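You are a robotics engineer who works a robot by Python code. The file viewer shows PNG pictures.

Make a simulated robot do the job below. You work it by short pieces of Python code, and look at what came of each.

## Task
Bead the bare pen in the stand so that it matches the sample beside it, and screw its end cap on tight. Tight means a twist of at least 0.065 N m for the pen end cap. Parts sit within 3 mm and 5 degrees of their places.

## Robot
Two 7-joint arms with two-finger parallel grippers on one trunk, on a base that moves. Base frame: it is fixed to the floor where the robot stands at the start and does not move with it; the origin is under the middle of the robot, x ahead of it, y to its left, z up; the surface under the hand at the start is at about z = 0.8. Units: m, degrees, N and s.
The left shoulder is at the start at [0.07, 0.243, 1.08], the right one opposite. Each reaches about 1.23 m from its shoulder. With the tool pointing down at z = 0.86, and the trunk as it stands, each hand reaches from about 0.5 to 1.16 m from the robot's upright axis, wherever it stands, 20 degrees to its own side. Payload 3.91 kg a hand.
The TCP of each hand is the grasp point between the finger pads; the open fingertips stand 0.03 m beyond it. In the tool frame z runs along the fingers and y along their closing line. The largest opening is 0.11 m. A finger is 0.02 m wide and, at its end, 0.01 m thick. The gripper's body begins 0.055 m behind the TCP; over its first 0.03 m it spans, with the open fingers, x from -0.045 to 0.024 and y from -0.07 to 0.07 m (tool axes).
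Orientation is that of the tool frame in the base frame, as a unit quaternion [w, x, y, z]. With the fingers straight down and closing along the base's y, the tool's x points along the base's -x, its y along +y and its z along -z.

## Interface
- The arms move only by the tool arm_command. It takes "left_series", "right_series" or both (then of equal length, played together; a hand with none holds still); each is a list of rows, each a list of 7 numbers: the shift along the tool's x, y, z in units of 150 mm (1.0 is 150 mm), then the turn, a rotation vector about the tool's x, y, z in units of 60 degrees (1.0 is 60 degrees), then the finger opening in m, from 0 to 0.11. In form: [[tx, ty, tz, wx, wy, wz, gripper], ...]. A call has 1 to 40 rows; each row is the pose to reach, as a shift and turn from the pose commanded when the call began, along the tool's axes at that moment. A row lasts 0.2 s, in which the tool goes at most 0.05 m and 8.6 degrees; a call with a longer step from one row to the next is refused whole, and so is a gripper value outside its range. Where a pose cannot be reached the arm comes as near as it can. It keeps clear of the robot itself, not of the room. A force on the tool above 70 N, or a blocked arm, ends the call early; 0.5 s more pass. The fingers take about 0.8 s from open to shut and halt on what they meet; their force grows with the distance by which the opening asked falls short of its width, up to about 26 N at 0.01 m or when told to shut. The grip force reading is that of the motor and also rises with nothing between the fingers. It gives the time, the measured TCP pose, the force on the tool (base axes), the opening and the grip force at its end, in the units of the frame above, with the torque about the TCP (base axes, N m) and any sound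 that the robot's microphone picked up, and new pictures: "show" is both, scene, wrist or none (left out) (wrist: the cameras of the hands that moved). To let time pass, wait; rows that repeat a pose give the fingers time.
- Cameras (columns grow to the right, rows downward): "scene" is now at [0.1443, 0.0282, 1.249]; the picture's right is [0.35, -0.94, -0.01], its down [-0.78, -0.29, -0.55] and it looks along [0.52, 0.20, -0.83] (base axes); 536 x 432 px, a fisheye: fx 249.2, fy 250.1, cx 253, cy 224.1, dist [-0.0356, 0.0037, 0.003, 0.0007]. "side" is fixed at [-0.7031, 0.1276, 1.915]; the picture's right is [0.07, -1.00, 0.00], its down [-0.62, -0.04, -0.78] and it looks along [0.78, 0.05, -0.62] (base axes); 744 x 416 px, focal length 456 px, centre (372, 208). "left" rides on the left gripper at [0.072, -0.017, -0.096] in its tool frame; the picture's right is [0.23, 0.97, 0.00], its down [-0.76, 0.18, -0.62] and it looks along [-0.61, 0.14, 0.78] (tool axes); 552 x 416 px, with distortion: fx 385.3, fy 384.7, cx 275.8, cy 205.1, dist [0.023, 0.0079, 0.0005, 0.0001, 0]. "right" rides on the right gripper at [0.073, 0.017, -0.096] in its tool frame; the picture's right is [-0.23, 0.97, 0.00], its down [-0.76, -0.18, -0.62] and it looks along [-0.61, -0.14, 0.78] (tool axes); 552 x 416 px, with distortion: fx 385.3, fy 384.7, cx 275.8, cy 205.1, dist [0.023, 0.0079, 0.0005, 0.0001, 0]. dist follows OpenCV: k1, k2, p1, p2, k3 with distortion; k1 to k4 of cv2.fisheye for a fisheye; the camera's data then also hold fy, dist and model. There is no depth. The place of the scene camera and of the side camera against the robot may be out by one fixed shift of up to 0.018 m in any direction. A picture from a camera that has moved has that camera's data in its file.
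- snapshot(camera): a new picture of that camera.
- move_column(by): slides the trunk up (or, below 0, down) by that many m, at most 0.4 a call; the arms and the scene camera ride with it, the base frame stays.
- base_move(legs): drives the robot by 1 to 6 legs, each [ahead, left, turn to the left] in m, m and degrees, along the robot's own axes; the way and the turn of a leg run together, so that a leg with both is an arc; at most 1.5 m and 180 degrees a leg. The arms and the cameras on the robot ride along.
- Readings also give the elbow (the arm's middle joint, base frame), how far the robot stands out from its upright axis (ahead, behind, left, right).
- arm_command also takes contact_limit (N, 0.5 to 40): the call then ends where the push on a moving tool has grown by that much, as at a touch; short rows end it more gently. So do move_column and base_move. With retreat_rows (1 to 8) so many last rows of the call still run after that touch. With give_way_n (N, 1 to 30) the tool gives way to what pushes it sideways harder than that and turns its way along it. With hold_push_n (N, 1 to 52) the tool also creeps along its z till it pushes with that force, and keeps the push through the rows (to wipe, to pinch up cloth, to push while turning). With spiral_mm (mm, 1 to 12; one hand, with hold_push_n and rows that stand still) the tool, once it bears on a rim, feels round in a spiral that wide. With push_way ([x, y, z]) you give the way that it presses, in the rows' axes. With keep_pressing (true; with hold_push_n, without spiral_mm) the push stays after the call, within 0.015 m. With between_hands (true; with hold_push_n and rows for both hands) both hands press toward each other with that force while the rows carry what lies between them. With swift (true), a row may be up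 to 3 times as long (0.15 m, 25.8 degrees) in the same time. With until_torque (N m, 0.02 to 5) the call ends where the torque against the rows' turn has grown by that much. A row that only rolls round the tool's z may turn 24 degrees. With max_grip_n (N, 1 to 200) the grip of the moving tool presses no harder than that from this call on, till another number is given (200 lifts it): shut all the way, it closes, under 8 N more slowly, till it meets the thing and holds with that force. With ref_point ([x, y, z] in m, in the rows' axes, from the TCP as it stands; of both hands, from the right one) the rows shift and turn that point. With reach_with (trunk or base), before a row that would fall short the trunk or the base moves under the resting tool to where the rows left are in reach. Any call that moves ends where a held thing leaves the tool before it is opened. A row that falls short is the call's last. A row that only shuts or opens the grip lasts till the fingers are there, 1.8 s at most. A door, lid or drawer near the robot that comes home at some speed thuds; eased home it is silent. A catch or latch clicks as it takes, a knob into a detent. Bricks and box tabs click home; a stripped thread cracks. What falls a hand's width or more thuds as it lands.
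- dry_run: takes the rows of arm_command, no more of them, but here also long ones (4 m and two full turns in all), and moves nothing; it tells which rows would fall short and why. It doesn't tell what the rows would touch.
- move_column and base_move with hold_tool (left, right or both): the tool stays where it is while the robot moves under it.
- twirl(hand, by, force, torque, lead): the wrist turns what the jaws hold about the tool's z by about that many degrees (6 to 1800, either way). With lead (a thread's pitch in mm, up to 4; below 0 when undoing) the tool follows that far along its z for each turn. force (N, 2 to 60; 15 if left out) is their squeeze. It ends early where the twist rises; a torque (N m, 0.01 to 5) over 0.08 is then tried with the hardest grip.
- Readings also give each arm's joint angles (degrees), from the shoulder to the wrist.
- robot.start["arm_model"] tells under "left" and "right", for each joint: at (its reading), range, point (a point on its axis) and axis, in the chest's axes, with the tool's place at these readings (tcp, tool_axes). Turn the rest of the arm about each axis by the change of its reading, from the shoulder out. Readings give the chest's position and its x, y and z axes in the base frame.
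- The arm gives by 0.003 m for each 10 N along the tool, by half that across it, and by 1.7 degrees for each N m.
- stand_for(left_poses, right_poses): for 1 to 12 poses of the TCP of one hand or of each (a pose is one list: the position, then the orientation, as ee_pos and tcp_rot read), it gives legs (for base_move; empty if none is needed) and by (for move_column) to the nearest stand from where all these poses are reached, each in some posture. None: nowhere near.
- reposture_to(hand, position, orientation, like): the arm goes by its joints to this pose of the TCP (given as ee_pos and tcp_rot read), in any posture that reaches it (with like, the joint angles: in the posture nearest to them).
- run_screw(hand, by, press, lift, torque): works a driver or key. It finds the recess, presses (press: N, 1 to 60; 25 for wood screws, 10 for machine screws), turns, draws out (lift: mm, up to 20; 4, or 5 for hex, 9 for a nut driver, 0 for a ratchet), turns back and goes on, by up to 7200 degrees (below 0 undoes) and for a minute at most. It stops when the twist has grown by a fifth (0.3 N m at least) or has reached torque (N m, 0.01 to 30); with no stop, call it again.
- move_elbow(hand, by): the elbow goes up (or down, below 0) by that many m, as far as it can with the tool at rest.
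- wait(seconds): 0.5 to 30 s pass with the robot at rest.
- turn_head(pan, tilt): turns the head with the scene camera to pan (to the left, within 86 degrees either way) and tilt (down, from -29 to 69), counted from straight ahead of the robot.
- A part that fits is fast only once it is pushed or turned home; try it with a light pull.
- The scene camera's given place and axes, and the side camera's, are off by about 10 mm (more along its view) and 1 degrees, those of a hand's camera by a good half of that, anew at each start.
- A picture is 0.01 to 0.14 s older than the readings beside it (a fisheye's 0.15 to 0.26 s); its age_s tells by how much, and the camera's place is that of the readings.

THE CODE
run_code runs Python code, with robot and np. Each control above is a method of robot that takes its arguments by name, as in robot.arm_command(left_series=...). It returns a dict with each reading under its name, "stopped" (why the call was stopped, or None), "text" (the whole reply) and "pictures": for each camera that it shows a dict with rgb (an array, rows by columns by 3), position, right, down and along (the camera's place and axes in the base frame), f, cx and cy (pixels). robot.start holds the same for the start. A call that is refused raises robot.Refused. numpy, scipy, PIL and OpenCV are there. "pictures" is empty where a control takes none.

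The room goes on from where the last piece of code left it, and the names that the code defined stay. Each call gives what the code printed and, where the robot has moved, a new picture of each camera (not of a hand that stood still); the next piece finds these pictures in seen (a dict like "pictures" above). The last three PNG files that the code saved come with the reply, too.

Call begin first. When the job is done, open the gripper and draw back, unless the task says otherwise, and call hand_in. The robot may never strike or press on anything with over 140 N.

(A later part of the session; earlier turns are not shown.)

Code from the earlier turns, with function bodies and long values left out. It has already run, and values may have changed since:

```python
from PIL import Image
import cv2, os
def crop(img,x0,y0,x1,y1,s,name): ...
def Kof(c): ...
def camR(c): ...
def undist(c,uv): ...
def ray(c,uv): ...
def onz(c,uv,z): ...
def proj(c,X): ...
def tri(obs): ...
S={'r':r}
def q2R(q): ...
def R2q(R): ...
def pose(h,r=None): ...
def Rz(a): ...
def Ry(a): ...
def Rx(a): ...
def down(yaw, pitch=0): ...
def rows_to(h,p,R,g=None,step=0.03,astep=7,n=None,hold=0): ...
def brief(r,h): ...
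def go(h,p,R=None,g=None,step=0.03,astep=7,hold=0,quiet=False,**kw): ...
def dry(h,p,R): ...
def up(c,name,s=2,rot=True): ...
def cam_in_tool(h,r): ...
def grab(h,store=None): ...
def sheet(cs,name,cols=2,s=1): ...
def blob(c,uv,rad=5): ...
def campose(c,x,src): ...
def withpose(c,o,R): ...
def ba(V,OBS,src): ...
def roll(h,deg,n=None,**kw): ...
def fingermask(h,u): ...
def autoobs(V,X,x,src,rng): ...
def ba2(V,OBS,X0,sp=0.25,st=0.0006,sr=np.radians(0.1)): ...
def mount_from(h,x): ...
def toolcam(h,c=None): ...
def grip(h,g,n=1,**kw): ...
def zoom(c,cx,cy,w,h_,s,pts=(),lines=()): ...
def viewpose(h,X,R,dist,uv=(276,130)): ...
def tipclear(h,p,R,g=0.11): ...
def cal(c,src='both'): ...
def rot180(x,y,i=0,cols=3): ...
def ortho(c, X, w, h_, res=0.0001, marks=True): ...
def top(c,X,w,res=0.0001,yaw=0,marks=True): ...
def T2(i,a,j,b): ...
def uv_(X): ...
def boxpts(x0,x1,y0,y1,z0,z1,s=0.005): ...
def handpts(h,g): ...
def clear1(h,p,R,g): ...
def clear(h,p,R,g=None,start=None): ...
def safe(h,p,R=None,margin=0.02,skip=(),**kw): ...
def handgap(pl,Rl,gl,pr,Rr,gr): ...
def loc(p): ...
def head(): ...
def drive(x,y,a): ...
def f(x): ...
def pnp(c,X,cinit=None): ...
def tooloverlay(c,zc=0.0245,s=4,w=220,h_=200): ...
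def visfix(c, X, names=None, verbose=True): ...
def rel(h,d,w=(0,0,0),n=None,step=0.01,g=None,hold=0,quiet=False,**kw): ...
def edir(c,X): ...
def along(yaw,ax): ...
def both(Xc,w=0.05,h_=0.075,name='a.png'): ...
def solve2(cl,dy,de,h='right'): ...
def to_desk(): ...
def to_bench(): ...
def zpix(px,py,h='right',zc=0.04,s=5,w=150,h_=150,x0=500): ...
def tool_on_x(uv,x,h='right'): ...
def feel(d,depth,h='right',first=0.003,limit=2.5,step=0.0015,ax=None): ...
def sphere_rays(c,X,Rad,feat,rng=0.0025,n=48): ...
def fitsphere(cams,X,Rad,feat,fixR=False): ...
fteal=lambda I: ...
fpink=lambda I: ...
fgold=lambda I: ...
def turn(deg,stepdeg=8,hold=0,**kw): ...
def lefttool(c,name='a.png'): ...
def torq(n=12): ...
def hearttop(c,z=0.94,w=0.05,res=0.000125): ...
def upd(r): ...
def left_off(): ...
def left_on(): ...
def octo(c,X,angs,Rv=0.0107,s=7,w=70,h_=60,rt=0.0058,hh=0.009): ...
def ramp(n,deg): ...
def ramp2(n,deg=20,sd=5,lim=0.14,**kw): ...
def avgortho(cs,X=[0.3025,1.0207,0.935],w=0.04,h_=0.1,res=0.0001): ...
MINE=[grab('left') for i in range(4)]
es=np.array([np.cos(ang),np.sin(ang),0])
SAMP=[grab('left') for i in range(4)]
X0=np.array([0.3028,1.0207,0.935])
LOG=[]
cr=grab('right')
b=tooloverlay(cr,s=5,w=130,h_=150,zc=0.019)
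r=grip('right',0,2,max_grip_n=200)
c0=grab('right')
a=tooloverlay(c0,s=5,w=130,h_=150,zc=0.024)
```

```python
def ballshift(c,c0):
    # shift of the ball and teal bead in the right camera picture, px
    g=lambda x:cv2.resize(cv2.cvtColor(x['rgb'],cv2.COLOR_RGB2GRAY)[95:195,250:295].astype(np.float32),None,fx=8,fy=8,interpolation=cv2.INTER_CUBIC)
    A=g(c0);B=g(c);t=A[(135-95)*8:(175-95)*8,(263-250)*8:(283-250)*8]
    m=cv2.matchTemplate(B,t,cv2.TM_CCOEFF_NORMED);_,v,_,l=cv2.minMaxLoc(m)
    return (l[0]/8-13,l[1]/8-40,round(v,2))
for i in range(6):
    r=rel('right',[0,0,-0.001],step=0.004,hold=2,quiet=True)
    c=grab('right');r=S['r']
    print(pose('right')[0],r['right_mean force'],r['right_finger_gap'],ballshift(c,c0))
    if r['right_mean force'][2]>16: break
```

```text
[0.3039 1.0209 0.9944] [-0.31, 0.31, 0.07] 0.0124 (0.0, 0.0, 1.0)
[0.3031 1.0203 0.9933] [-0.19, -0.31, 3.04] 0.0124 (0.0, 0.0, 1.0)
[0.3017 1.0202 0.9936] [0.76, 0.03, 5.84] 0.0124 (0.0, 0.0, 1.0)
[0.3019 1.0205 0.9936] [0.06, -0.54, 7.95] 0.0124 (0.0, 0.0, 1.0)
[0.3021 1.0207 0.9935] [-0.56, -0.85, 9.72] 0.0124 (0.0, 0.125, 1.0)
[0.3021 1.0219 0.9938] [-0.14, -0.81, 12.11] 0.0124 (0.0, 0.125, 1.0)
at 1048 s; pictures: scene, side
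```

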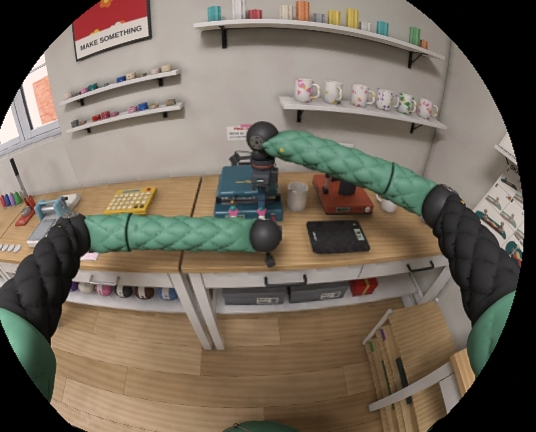

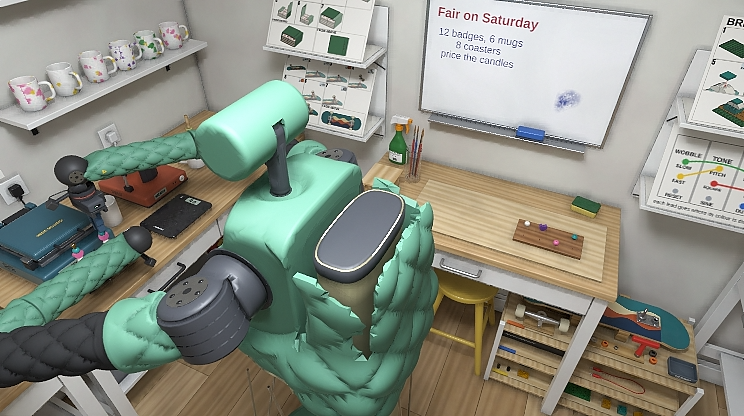

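```python
for i in range(4):
    ramp2(1,deg=15,sd=5)
    c=grab('right');print(ballshift(c,c0))
b=tooloverlay(c,s=5,w=130,h_=150,zc=0.024)
Image.fromarray(np.hstack([a,b])).save('a.png')
```

```text
yaw -45 j7 -2 TR [0.03, 0.02] TL [-0.065, -0.075] F [0.64, -0.9, 8.6] p [0.3025 1.0207 0.9922] gap 0.0121 None []
(-0.875, 2.875, 0.97)
yaw -60 j7 13 TR [0.11, 0.01] TL [-0.077, -0.067] F [-0.34, -0.41, 7.67] p [0.3033 1.0218 0.9919] gap 0.0122 None []
(0.75, 3.75, 0.94)
yaw -75 j7 28 TR [0.09, 0.09] TL [-0.058, -0.078] F [-0.05, 0.22, 4.35] p [0.3031 1.022  0.9915] gap 0.0122 None []
(-2.0, -28.75, 0.73)
yaw -90 j7 43 TR [0.09, 0.1] TL [-0.087, -0.137] F [-0.18, -0.03, 5.66] p [0.3016 1.0209 0.9907] gap 0.0122 None []
(-2.25, -28.25, 0.71)
at 1055 s; pictures: scene, right, side, a.png
```

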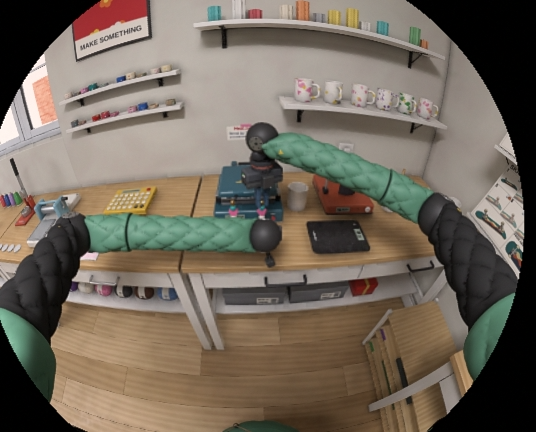

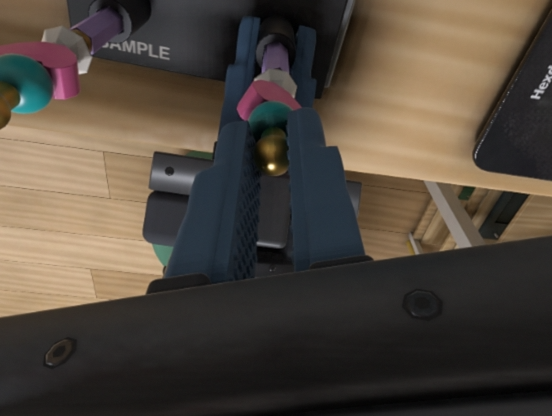

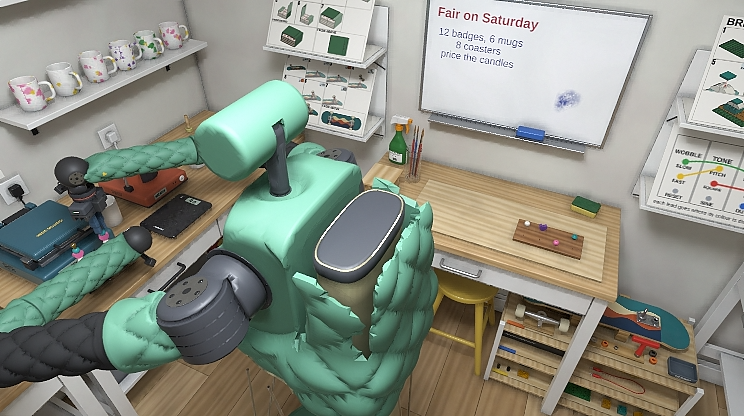

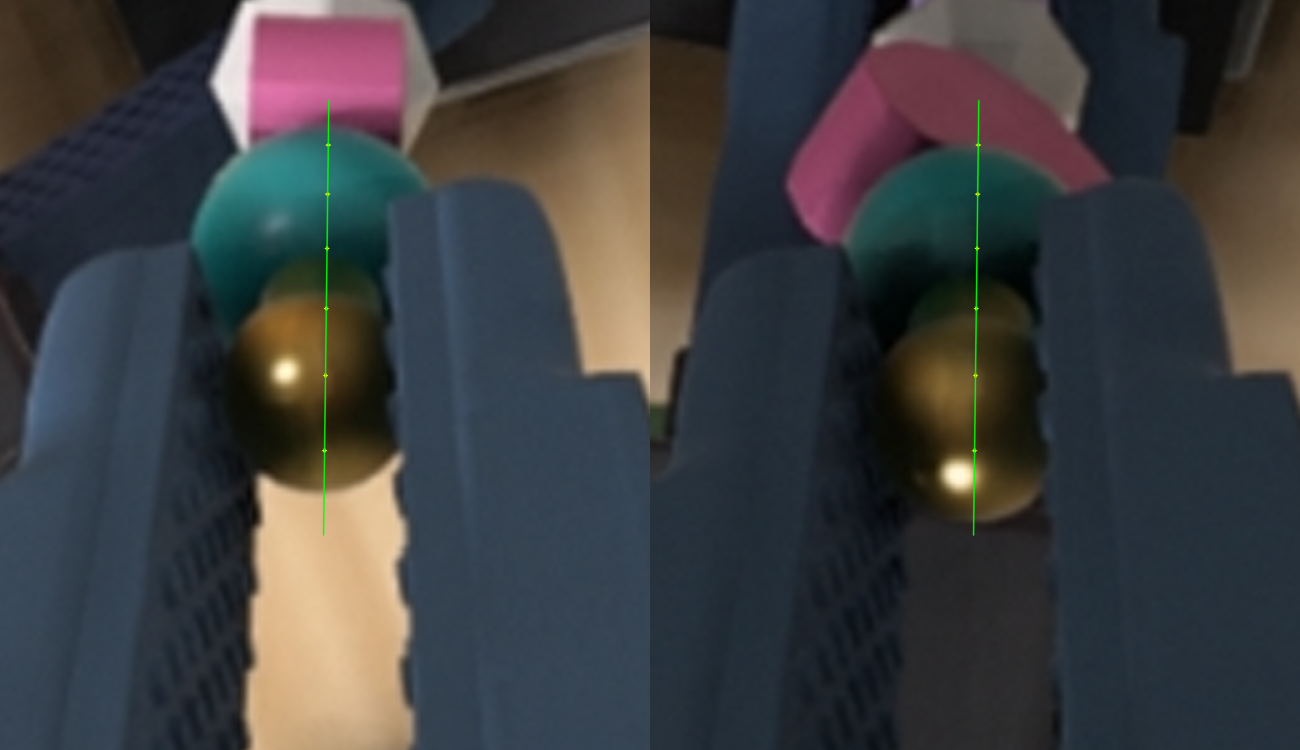

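```python
ims=[]
r=rel('right',[0,0,-0.002],step=0.004,hold=2,quiet=True);print(r['right_mean force'])
for i in range(7):
    ramp2(1,deg=15,sd=5)
    r=upd(robot.wait(seconds=0.5));print('   again',r['right_ft_torque'][2])
    c=grab('right');ims.append(tooloverlay(c,s=3,w=70,h_=150,zc=0.024))
    if np.mean(LOG[-1][1])>0.135: break
Image.fromarray(np.hstack(ims)).save('a.png')
```

```text
[0.6, 0.44, 8.28]
yaw -105 j7 57 TR [0.05, 0.08] TL [-0.084, -0.084] F [-0.67, -0.69, 7.03] p [0.3023 1.0212 0.99  ] gap 0.0121 None []
   again 0.03
yaw -120 j7 72 TR [0.07, 0.03] TL [-0.078, -0.118] F [-0.31, -1.02, 5.78] p [0.302  1.021  0.9894] gap 0.0121 None []
   again 0.03
yaw -135 j7 87 TR [0.07, 0.07] TL [-0.122, -0.092] F [-0.47, -0.85, 5.49] p [0.3019 1.0207 0.9894] gap 0.0121 None []
   again 0.03
yaw -150 j7 102 TR [0.05, 0.1] TL [-0.081, -0.121] F [0.18, -0.84, 5.49] p [0.3019 1.0209 0.9893] gap 0.0124 None []
   again 0.07
yaw -165 j7 117 TR [0.13, 0.08] TL [-0.128, -0.118] F [0.56, -0.48, 5.71] p [0.3021 1.0208 0.9893] gap 0.0124 None []
   again 0.07
yaw -180 j7 132 TR [0.12, 0.08] TL [-0.109, -0.099] F [0.21, 0.23, 4.99] p [0.3031 1.0218 0.9885] gap 0.012 None []
   again 0.11
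yaw 165 j7 146 TR [0.08, 0.08] TL [-0.042, -0.072] F [0.49, -1.55, 6.59] p [0.3031 1.0207 0.9911] gap 0.0122 None []
   again 0.09
at 1073 s; pictures: scene, right, side, a.png
```

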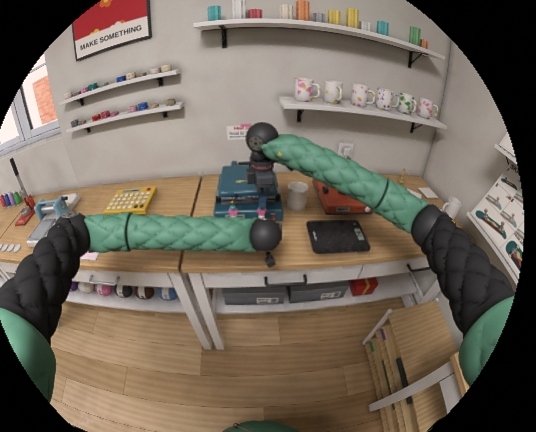

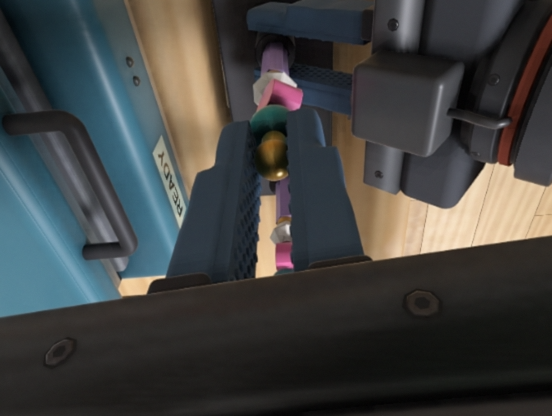

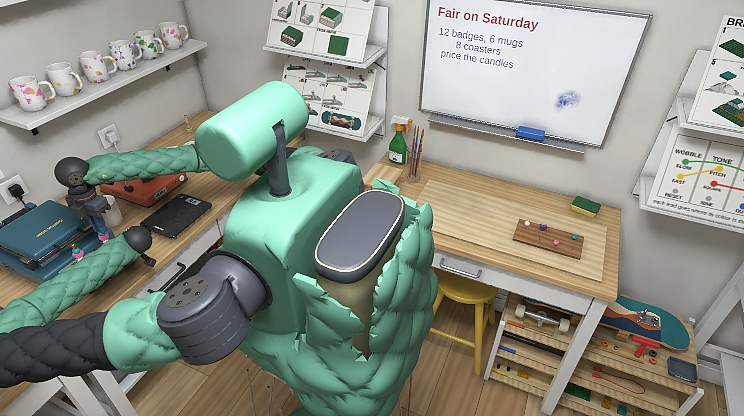

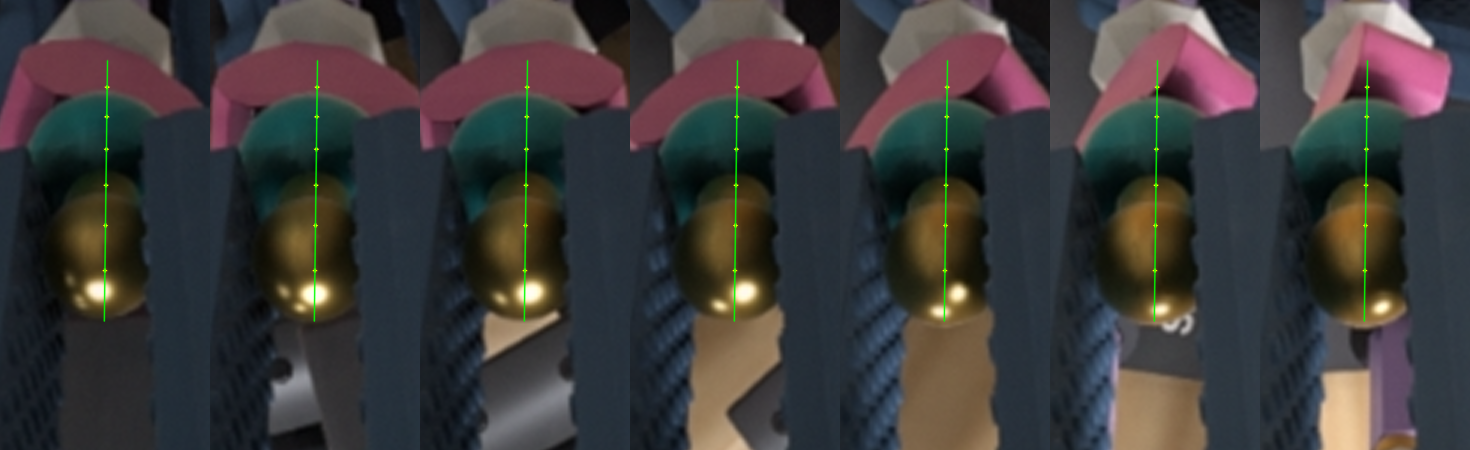

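```python
r=rel('right',[0,0,0.002],step=0.004,hold=1)
r=grip('right',0.024,3);brief(r,'right')
r=turn(-285,12)
p,R=pose('right')
r=rel('right',[0.3027-p[0],1.0208-p[1],0.9915-p[2]],step=0.004,hold=1)
r=grip('right',0.02,1)
r=grip('right',0,1,max_grip_n=8);brief(r,'right')
r=grip('right',0,2,max_grip_n=200);brief(r,'right')
c=grab('right');a=tooloverlay(c,s=5,w=130,h_=150,zc=0.024)
r=turn(90,5,hold_push_n=12,keep_pressing=True,until_torque=0.10)
c=grab('right');b=tooloverlay(c,s=5,w=130,h_=150,zc=0.024)
Image.fromarray(np.hstack([a,b])).save('a.png')
```

```text
right t 1073.7 p [0.3027 1.0207 0.9913] z [-0.0042 -0.0015 -1.    ] yaw 165.3 F [1.5, -1.6, 2.4] T [0.0, -0.05, 0.12] gap 0.0122 23.2 stop None
right t 1074.7 p [0.3025 1.021  0.9874] z [-0.0042 -0.0015 -1.    ] yaw 165.3 F [0.0, 0.5, 0.3] T [-0.03, 0.0, 0.04] gap 0.024 0.1 stop None
right t 1080.0 p [0.3017 1.0213 0.989 ] z [-0.0085 -0.     -1.    ] yaw 90.2 F [-0.8, 0.3, 0.4] T [0.01, -0.01, -0.04] gap 0.024 0.1 stop None
[81.9, 28.1, -84.8, 95.1, -97.3, 91.4, -135.7] ["right joints allow a turn about the tool's z of: [310.0, -30.0]"]
right t 1080.4 p [0.3046 1.0204 0.9908] z [-0.0085 -0.     -1.    ] yaw 90.2 F [0.0, 0.4, -0.7] T [0.0, 0.01, -0.05] gap 0.024 0.1 stop None
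right t 1082.0 p [0.303  1.0212 0.9911] z [-0.0057 -0.     -1.    ] yaw 90.2 F [0.2, 0.7, 0.8] T [-0.01, -0.05, -0.01] gap 0.0129 6.7 stop None
right t 1082.8 p [0.3033 1.0215 0.9911] z [-0.0085 -0.     -1.    ] yaw 90.2 F [-0.3, 0.6, 0.0] T [0.0, 0.04, -0.01] gap 0.0128 24.5 stop None
EXTRA {'stopped in row 6 (right hand)': 'the torque grew by the amount asked; the commanded pose is now the measured one'}
right t 1085.8 p [0.3011 1.0207 0.9887] z [-0.0083  0.0016 -1.    ] yaw 68.7 F [0.1, -0.4, 2.6] T [-0.02, 0.12, 0.0] gap 0.0128 24.7 stop stopped in row 6 (right hand): the torque grew by the amount asked; the commanded pose is now the measured one
[81.2, 28.1, -83.9, 95.0, -97.8, 91.9, -114.3] ["right joints allow a turn about the tool's z of: [290.0, -50.0]", 'stopped in row 6 (right hand): the torque grew by the amount asked; the commanded pose is now the measured one']
at 1086 s; pictures: scene, right, side, a.png
```

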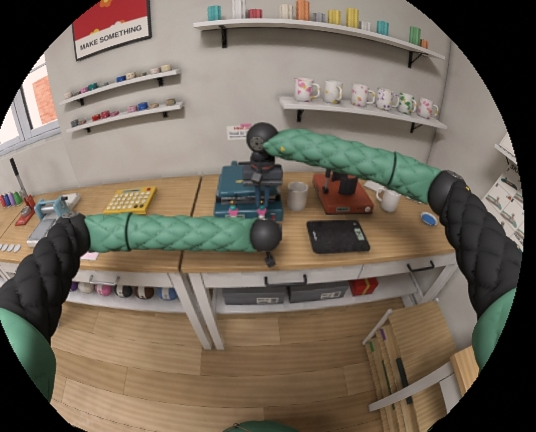

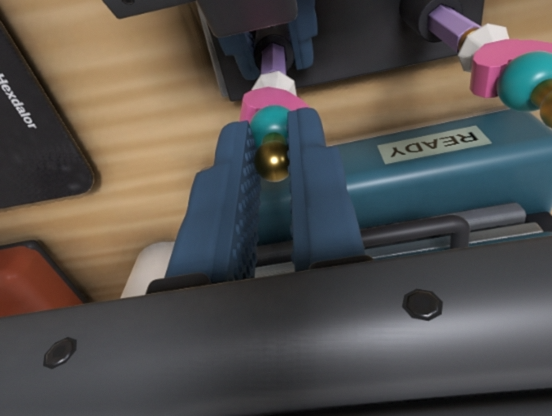

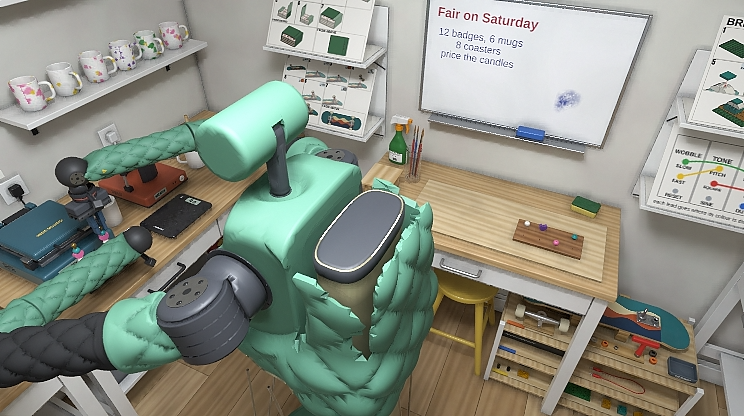

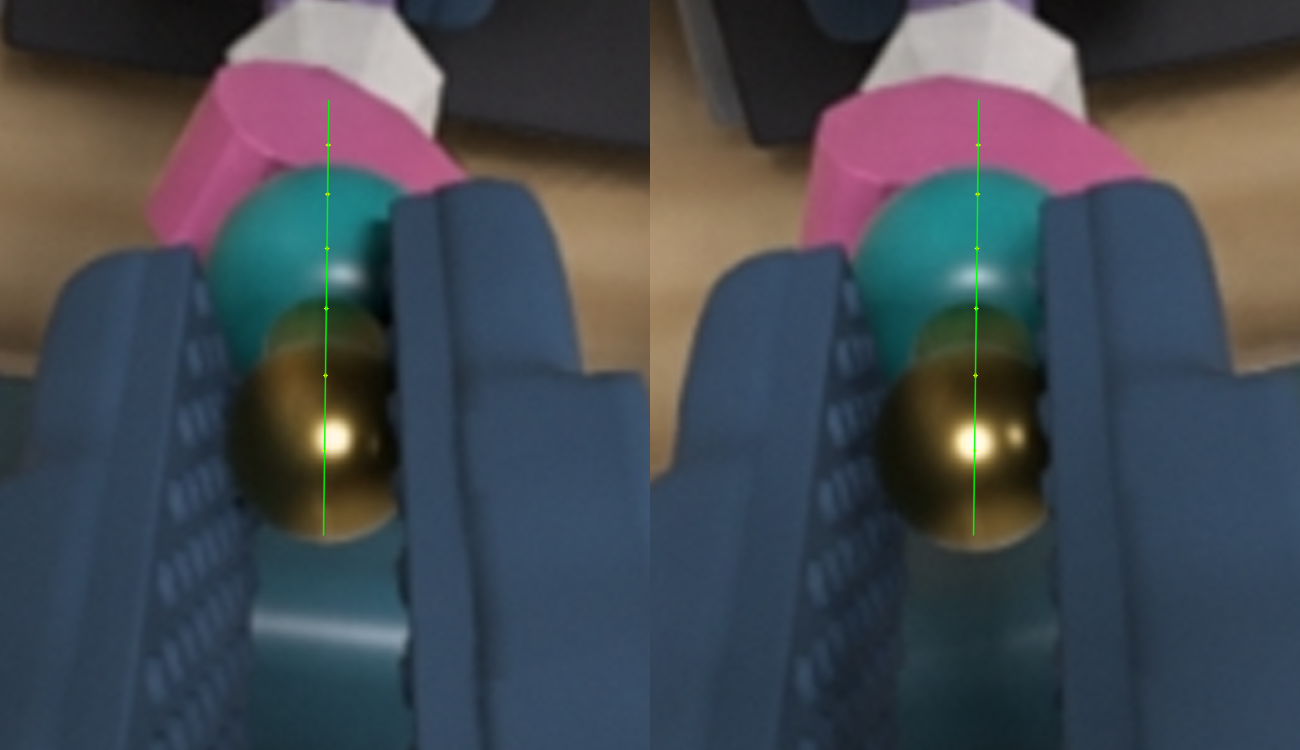

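```python
r=turn(120,5,hold_push_n=12,keep_pressing=True,until_torque=0.14)
print(r['text'])
c=grab('right');b=tooloverlay(c,s=5,w=130,h_=150,zc=0.024)
Image.fromarray(b).save('a.png');Image.fromarray(hearttop(c,res=0.0001)).save('b.png')
```

```text
EXTRA {'right_still pressing with': 12}
right t 1094.6 p [0.3013 1.0205 0.9886] z [-0.0089 -0.0002 -1.    ] yaw -50.9 F [-0.1, -2.3, 11.1] T [-0.03, -0.01, 0.05] gap 0.012 23.8 stop None
[76.7, 27.4, -77.9, 94.8, -101.5, 96.2, 4.4] ["right joints allow a turn about the tool's z of: [170.0, -170.0]"]
clock: 1094.6
left_ee_pos: [0.2966, 1.0084, 0.8616]
left_tcp_rot: [0.351, -0.506, 0.752, 0.236]
left_ft_force: [-1.1, 0.3, 2.3]
left_ft_torque: [0.03, 0.05, -0.11]
left_finger_gap: 0.0206
left_finger_force: 23.8
left_joint angles: [72.1, 27.8, -97.2, 107.9, -161.5, 78.2, -87.2]
left_elbow: [-0.2452, 0.9552, 1.087]
right_ee_pos: [0.3013, 1.0205, 0.9886]
right_tcp_rot: [-0.004, 0.43, 0.903, -0.002]
right_ft_force: [-0.1, -2.3, 11.1]
right_still pressing with: 12
right_ft_torque: [-0.03, -0.01, 0.05]
right_finger_gap: 0.012
right_finger_force: 23.8
right_joint angles: [76.7, 27.4, -77.9, 94.8, -101.5, 96.2, 4.4]
right_elbow: [0.6155, 0.6243, 1.1346]
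right joints allow a turn about the tool's z of: [170.0, -170.0]
trunk travel left (down, up): [-0.688, 0.252]
robot x, y, heading: [-0.022, 0.2808, 68.2]
stands out: [0.881, 0.27, 0.54, 0.546]
chest position: [-0.013, 0.2921, 1.2419]
chest axes: [[0.3736, 0.9275, -0.0097], [-0.9276, 0.3736, 0.0001], [0.0037, 0.009, 1.0]]
head pan, tilt: [-0.1, 39.9]
EXTRA {'right_still pressing with': 12}
at 1095 s; pictures: scene, right, side, a.png, b.png
```

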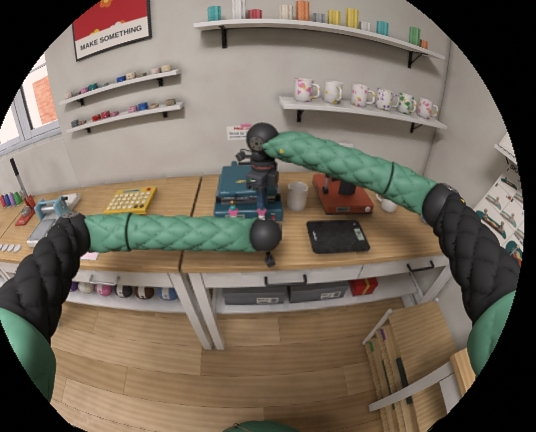

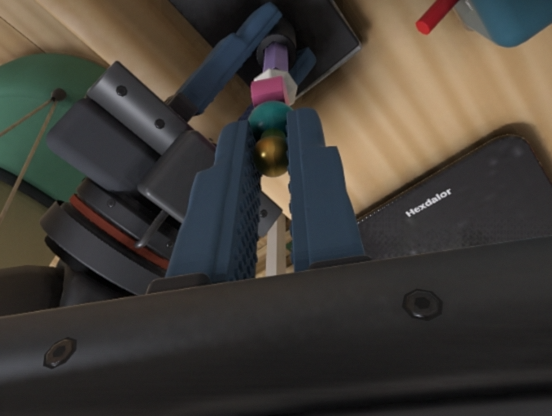

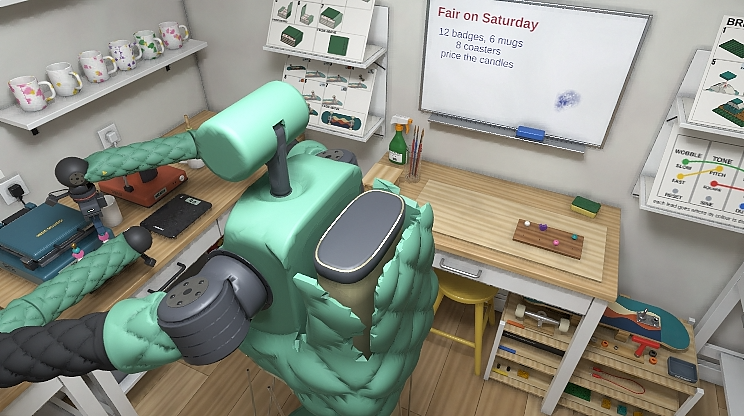

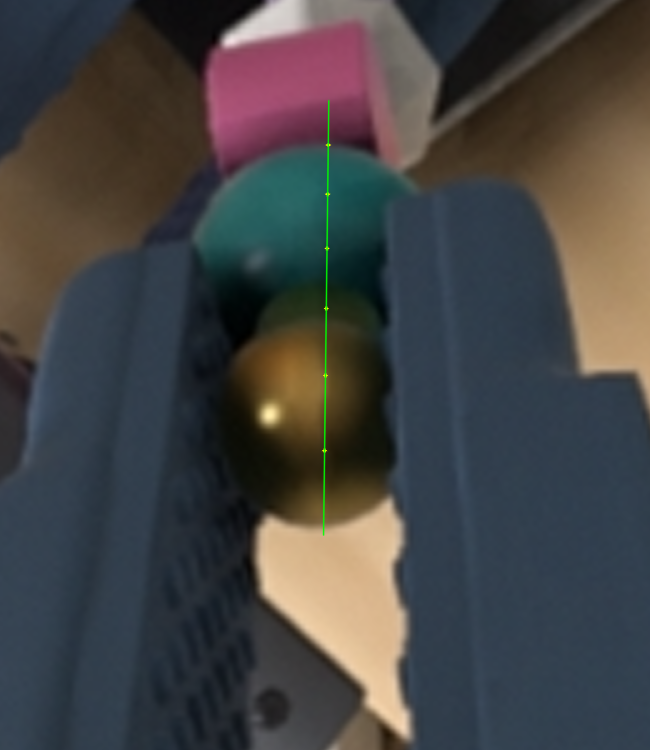

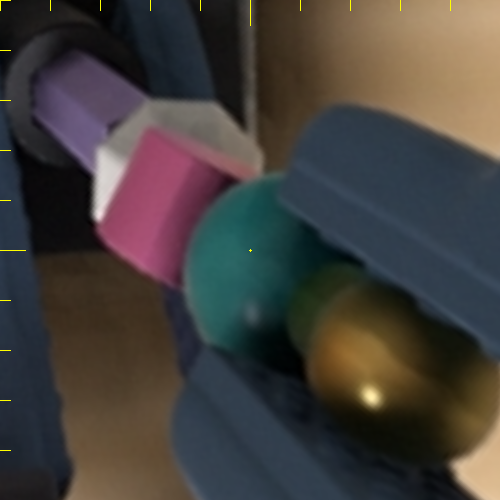

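```python
r=upd(robot.arm_command(right_series=[[0,0,0,0,0,0,0]]*4,hold_push_n=1.5));brief(r,'right')
r=grip('right',0.024,3);brief(r,'right')
r=rel('right',[0,0,0.012],step=0.006,hold=1)
left_off()
r=turn(64,10)
M2=[grab('left') for i in range(4)]
cr=grab('right')
A=[avgortho(M2,X0),avgortho(MINE,X0),avgortho(SAMP,X0-0.09*es)]
Image.fromarray(np.hstack(A)).save('a.png')
Image.fromarray(top(cal(cr),[0.262,1.04,0.94],0.16,0.00016,-25.7)).save('b.png')
```

```text
right t 1096.0 p [0.3016 1.0202 0.9888] z [-0.0089 -0.0002 -1.    ] yaw -50.9 F [-1.6, -0.1, 0.0] T [-0.01, 0.05, 0.08] gap 0.0122 23.6 stop None
right t 1097.0 p [0.3013 1.0206 0.989 ] z [-0.0081  0.0017 -1.    ] yaw -51.2 F [0.3, 1.0, -0.9] T [-0.03, 0.01, 0.04] gap 0.0245 0.1 stop None
right t 1098.1 p [0.3033 1.0221 1.0008] z [-0.0072  0.0035 -1.    ] yaw -51.2 F [0.5, -0.3, 0.6] T [-0.01, 0.01, 0.01] gap 0.0245 0.1 stop None
left t 1099.3 p [0.2967 1.0084 0.8612] z [ 0.2887  0.7104 -0.6418] yaw 68.0 F [-0.5, 0.6, 0.4] T [-0.01, 0.02, -0.01] gap 0.0457 0.0 stop None
left t 1102.3 p [0.2744 0.9507 0.8788] z [ 0.2887  0.7104 -0.6418] yaw 68.0 F [0.1, 0.6, -0.4] T [0.01, 0.0, -0.04] gap 0.0457 0.0 stop None
left t 1104.5 p [0.2561 0.9072 0.996 ] z [ 0.3842  0.7248 -0.5719] yaw 61.8 F [-1.0, 0.4, 0.2] T [0.02, 0.0, 0.03] gap 0.1098 0.0 stop None
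right t 1106.3 p [0.304  1.0215 1.0017] z [-0.0087  0.0063 -0.9999] yaw -115.3 F [-0.1, 0.6, 0.6] T [-0.01, 0.0, 0.0] gap 0.0245 0.1 stop None
[74.5, 27.0, -73.6, 95.3, -103.4, 99.4, 68.6] ["right joints allow a turn about the tool's z of: [110.0, -240.0]"]
at 1109 s; pictures: scene, right, left, side, a.png, b.png
```

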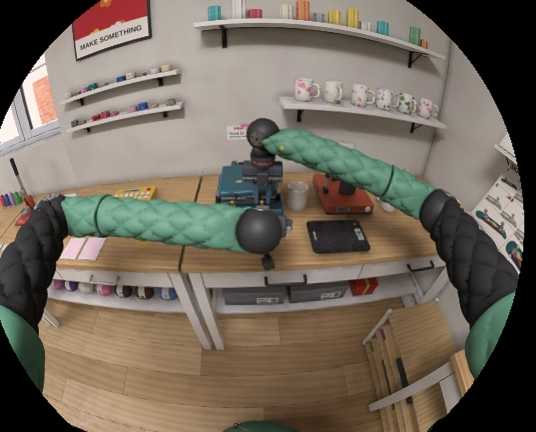

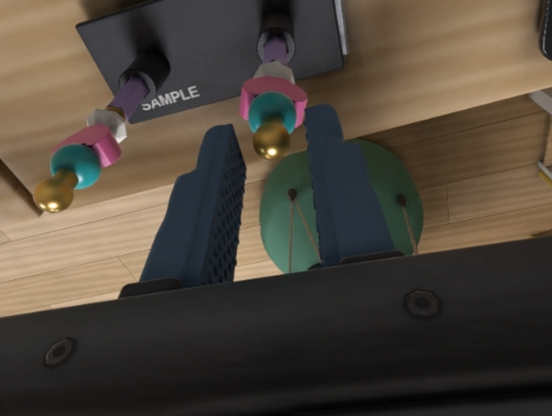

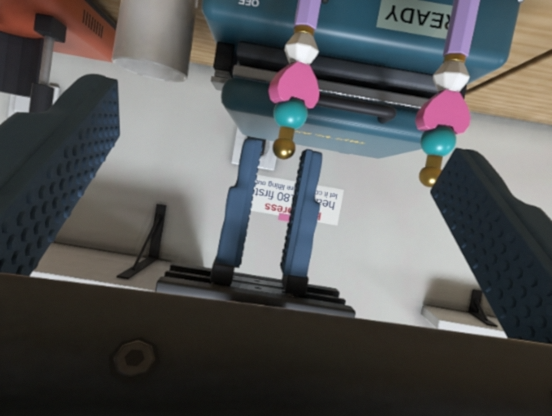

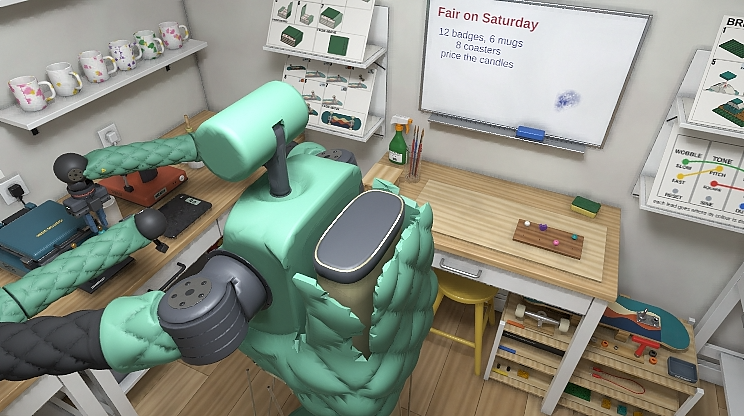

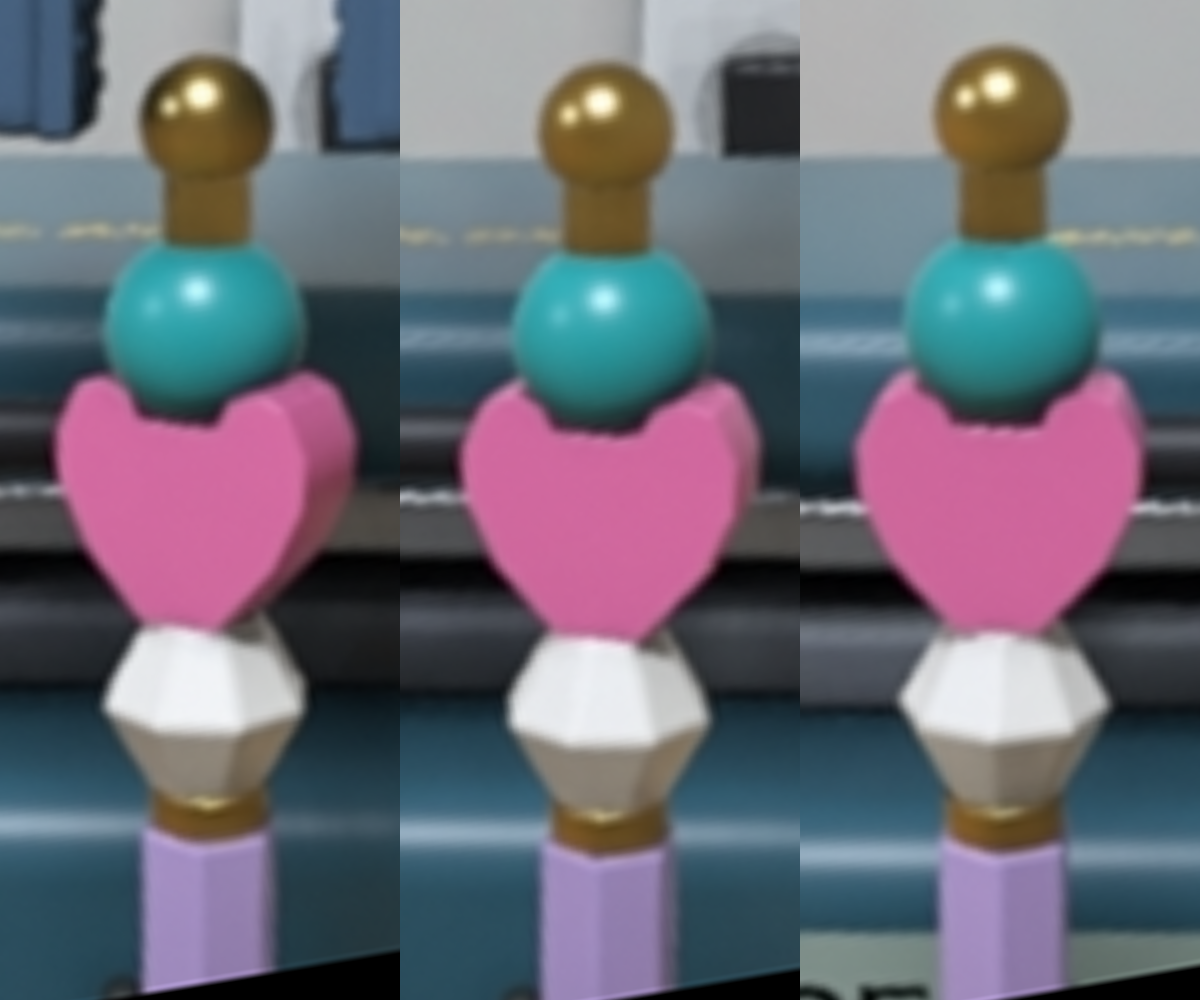

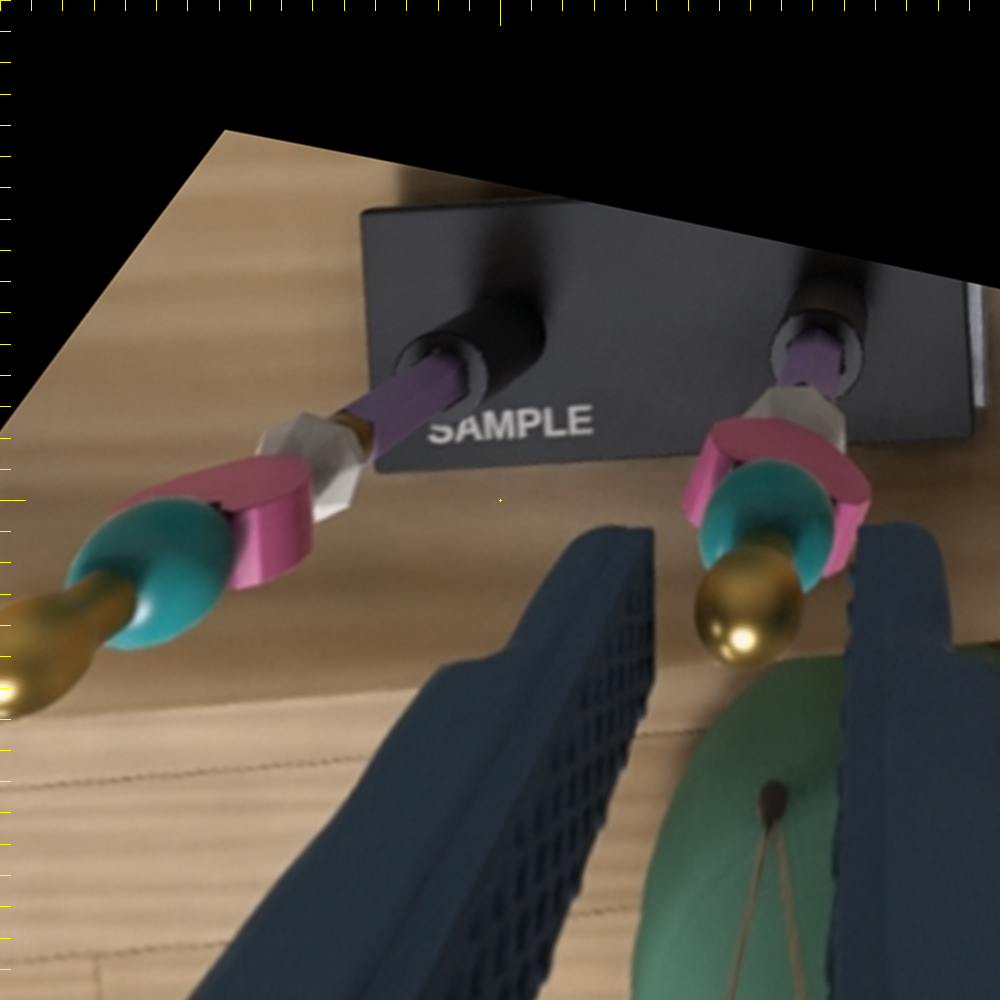

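```python
r=grip('right',0.042,2)
r=turn(-159,12)
p,R=pose('right')
r=rel('right',[0.3032-p[0],1.0213-p[1],0.985-p[2]],step=0.006,contact_limit=3)
cl,cr=both([0.303,1.021,0.95],0.07,0.075)
Image.fromarray(hearttop(cr,res=0.0001,w=0.06)).save('b.png')
```

```text
right t 1112.9 p [0.3023 1.0197 1.0009] z [-0.0052  0.0022 -1.    ] yaw 43.8 F [0.4, 0.1, 0.0] T [-0.04, 0.01, 0.01] gap 0.042 0.1 stop None
[80.9, 28.0, -82.3, 95.2, -98.1, 93.5, -89.3] ["right joints allow a turn about the tool's z of: [270.0, -80.0]"]
right t 1113.9 p [0.3035 1.0219 0.9859] z [-0.0059  0.0041 -1.    ] yaw 43.7 F [-0.3, 0.1, -0.3] T [-0.01, -0.05, 0.0] gap 0.042 0.0 stop None
at 1115 s; pictures: scene, right, side, a.png, b.png
```

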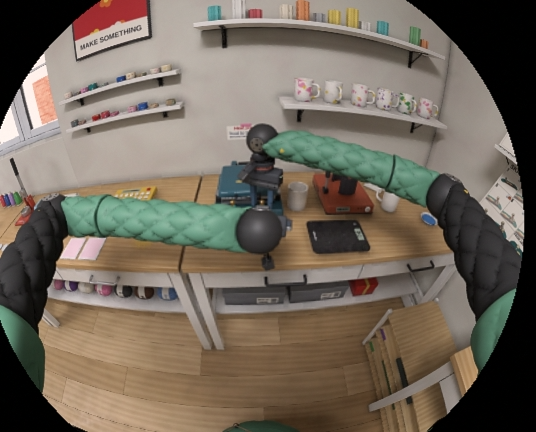

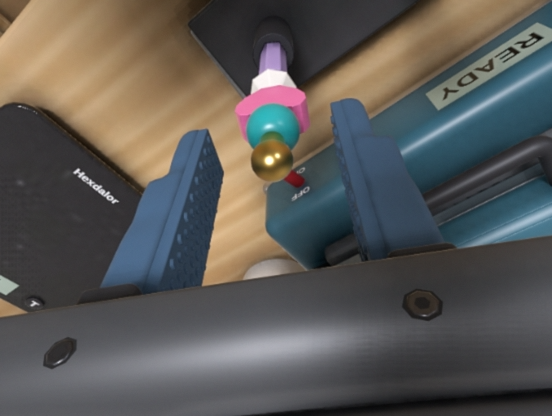

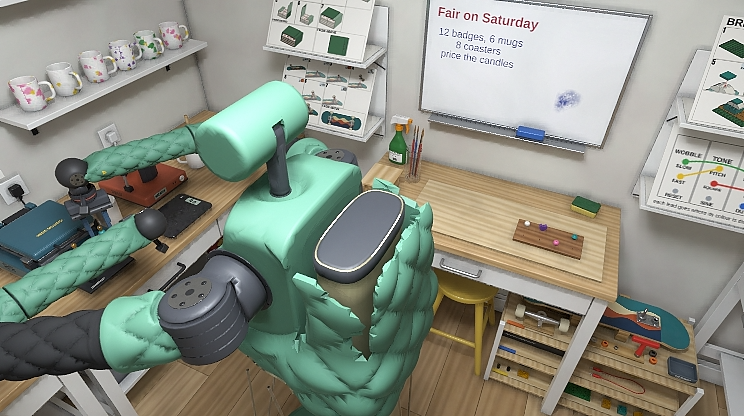

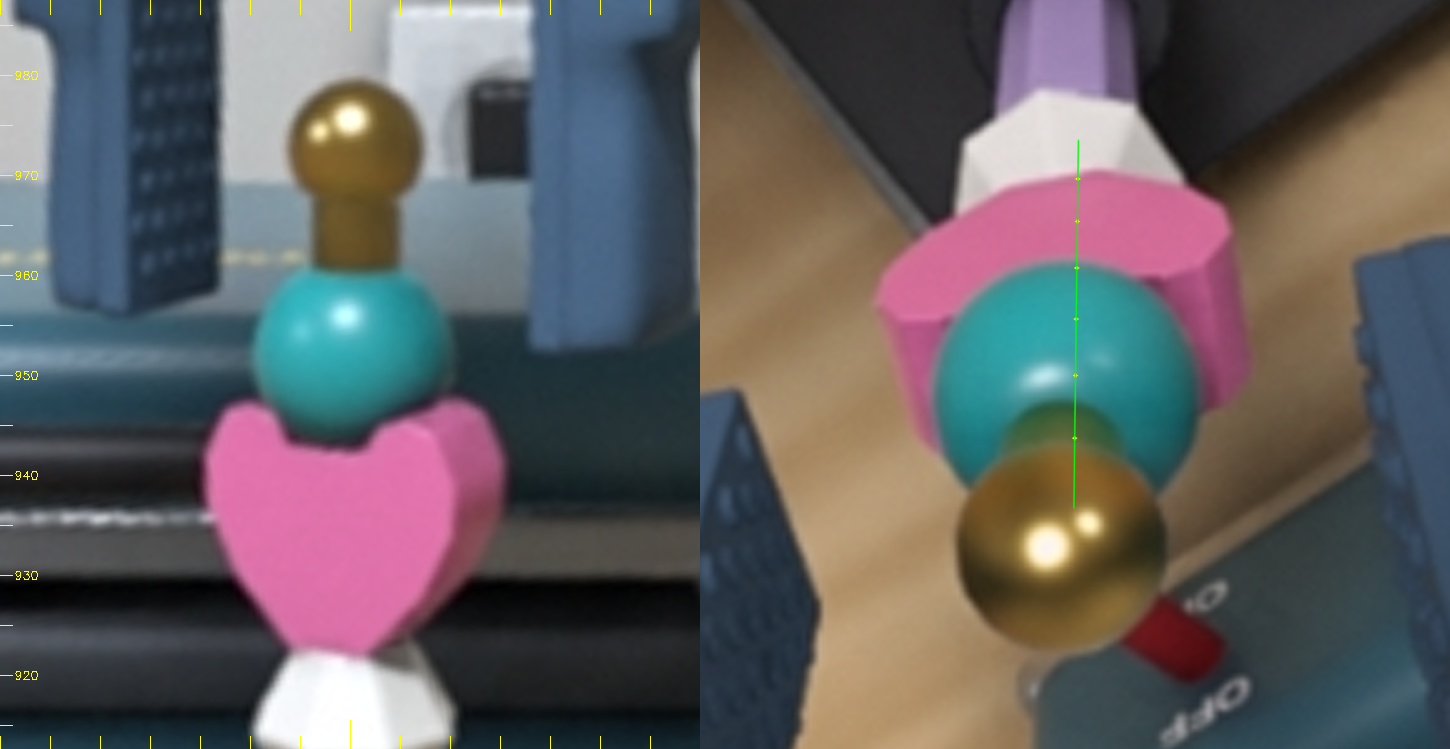

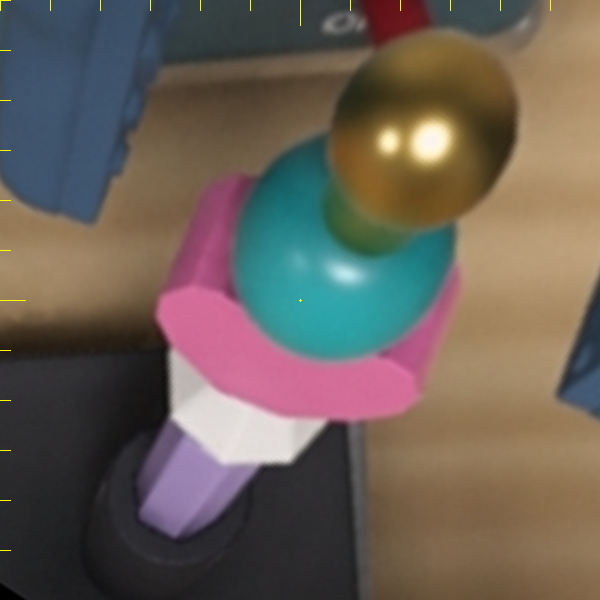

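```python
p,R=pose('right')
r=rel('right',[0.0003,-0.0002,0.9635-p[2]],step=0.006,contact_limit=3)
r=grip('right',0.034,1)
r=grip('right',0,1,max_grip_n=7);brief(r,'right')
r=grip('right',0,2,max_grip_n=14);brief(r,'right')
ims=[]
for i in range(5):
    r=turn(15,5,until_torque=0.2)
    if r['stopped']: break
cl=grab('left');cr=grab('right')
Image.fromarray(np.hstack([ortho(cal(cl),[0.303,1.021,0.935],0.06,0.09,0.00015),hearttop(cr,res=0.0001,w=0.06)[:600]][:2])).save('a.png') if False else None
a=ortho(cal(cl),[0.303,1.021,0.935],0.06,0.09,0.00015);b=hearttop(cr,res=0.0001,w=0.06);H=min(len(a),len(b))
Image.fromarray(np.hstack([a[:H],b[:H]])).save('a.png')
```

```text
right t 1116.1 p [0.3035 1.0222 0.9639] z [-0.0078  0.0033 -1.    ] yaw 43.7 F [-0.6, -0.3, 0.2] T [-0.04, -0.01, 0.0] gap 0.042 0.1 stop None
right t 1117.2 p [0.3034 1.0225 0.9637] z [-0.0022  0.0056 -1.    ] yaw 43.7 F [1.3, 0.3, -0.2] T [0.01, 0.0, 0.0] gap 0.0271 5.0 stop None
right t 1117.9 p [0.3037 1.0221 0.9642] z [-0.0041  0.0048 -1.    ] yaw 43.7 F [0.3, 0.1, -0.1] T [-0.05, -0.02, -0.03] gap 0.0265 11.8 stop None
right t 1119.1 p [0.3031 1.0233 0.9642] z [-0.0063  0.0004 -1.    ] yaw 29.0 F [1.1, -5.4, 9.7] T [-0.19, -0.03, 0.1] gap 0.0266 12.5 stop None
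[78.3, 27.8, -82.7, 94.4, -100.4, 92.0, -75.1] ["right joints allow a turn about the tool's z of: [250.0, -90.0]"]
right t 1120.7 p [0.3042 1.0216 0.9634] z [-0.0082  0.001  -1.    ] yaw 13.7 F [-2.6, -0.7, 0.0] T [0.08, 0.09, 0.11] gap 0.0266 12.1 stop None
[77.7, 27.8, -81.8, 94.4, -100.9, 92.5, -60.3] ["right joints allow a turn about the tool's z of: [240.0, -110.0]"]
right t 1122.3 p [0.3031 1.0227 0.9627] z [-0.01    0.0021 -0.9999] yaw -0.9 F [-2.2, 0.9, -1.3] T [0.0, -0.02, 0.11] gap 0.0267 13.0 stop None
[77.1, 27.7, -81.0, 94.4, -101.4, 93.0, -45.6] ["right joints allow a turn about the tool's z of: [220.0, -120.0]"]
right t 1124.2 p [0.3035 1.0228 0.9637] z [-0.0088  0.0093 -0.9999] yaw -15.9 F [-0.7, -2.0, 2.0] T [-0.09, 0.04, 0.17] gap 0.0279 15.0 stop None
[76.4, 27.7, -80.2, 94.7, -102.2, 93.4, -30.6] ["right joints allow a turn about the tool's z of: [210.0, -140.0]"]
right t 1125.5 p [0.3036 1.0233 0.964 ] z [-0.0091  0.0046 -0.9999] yaw -31.1 F [-1.5, 0.3, 0.7] T [0.03, 0.0, 0.11] gap 0.0284 14.4 stop None
[75.8, 27.5, -79.2, 94.5, -102.5, 94.2, -15.7] ["right joints allow a turn about the tool's z of: [190.0, -150.0]"]
at 1127 s; pictures: scene, right, side, a.png
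```

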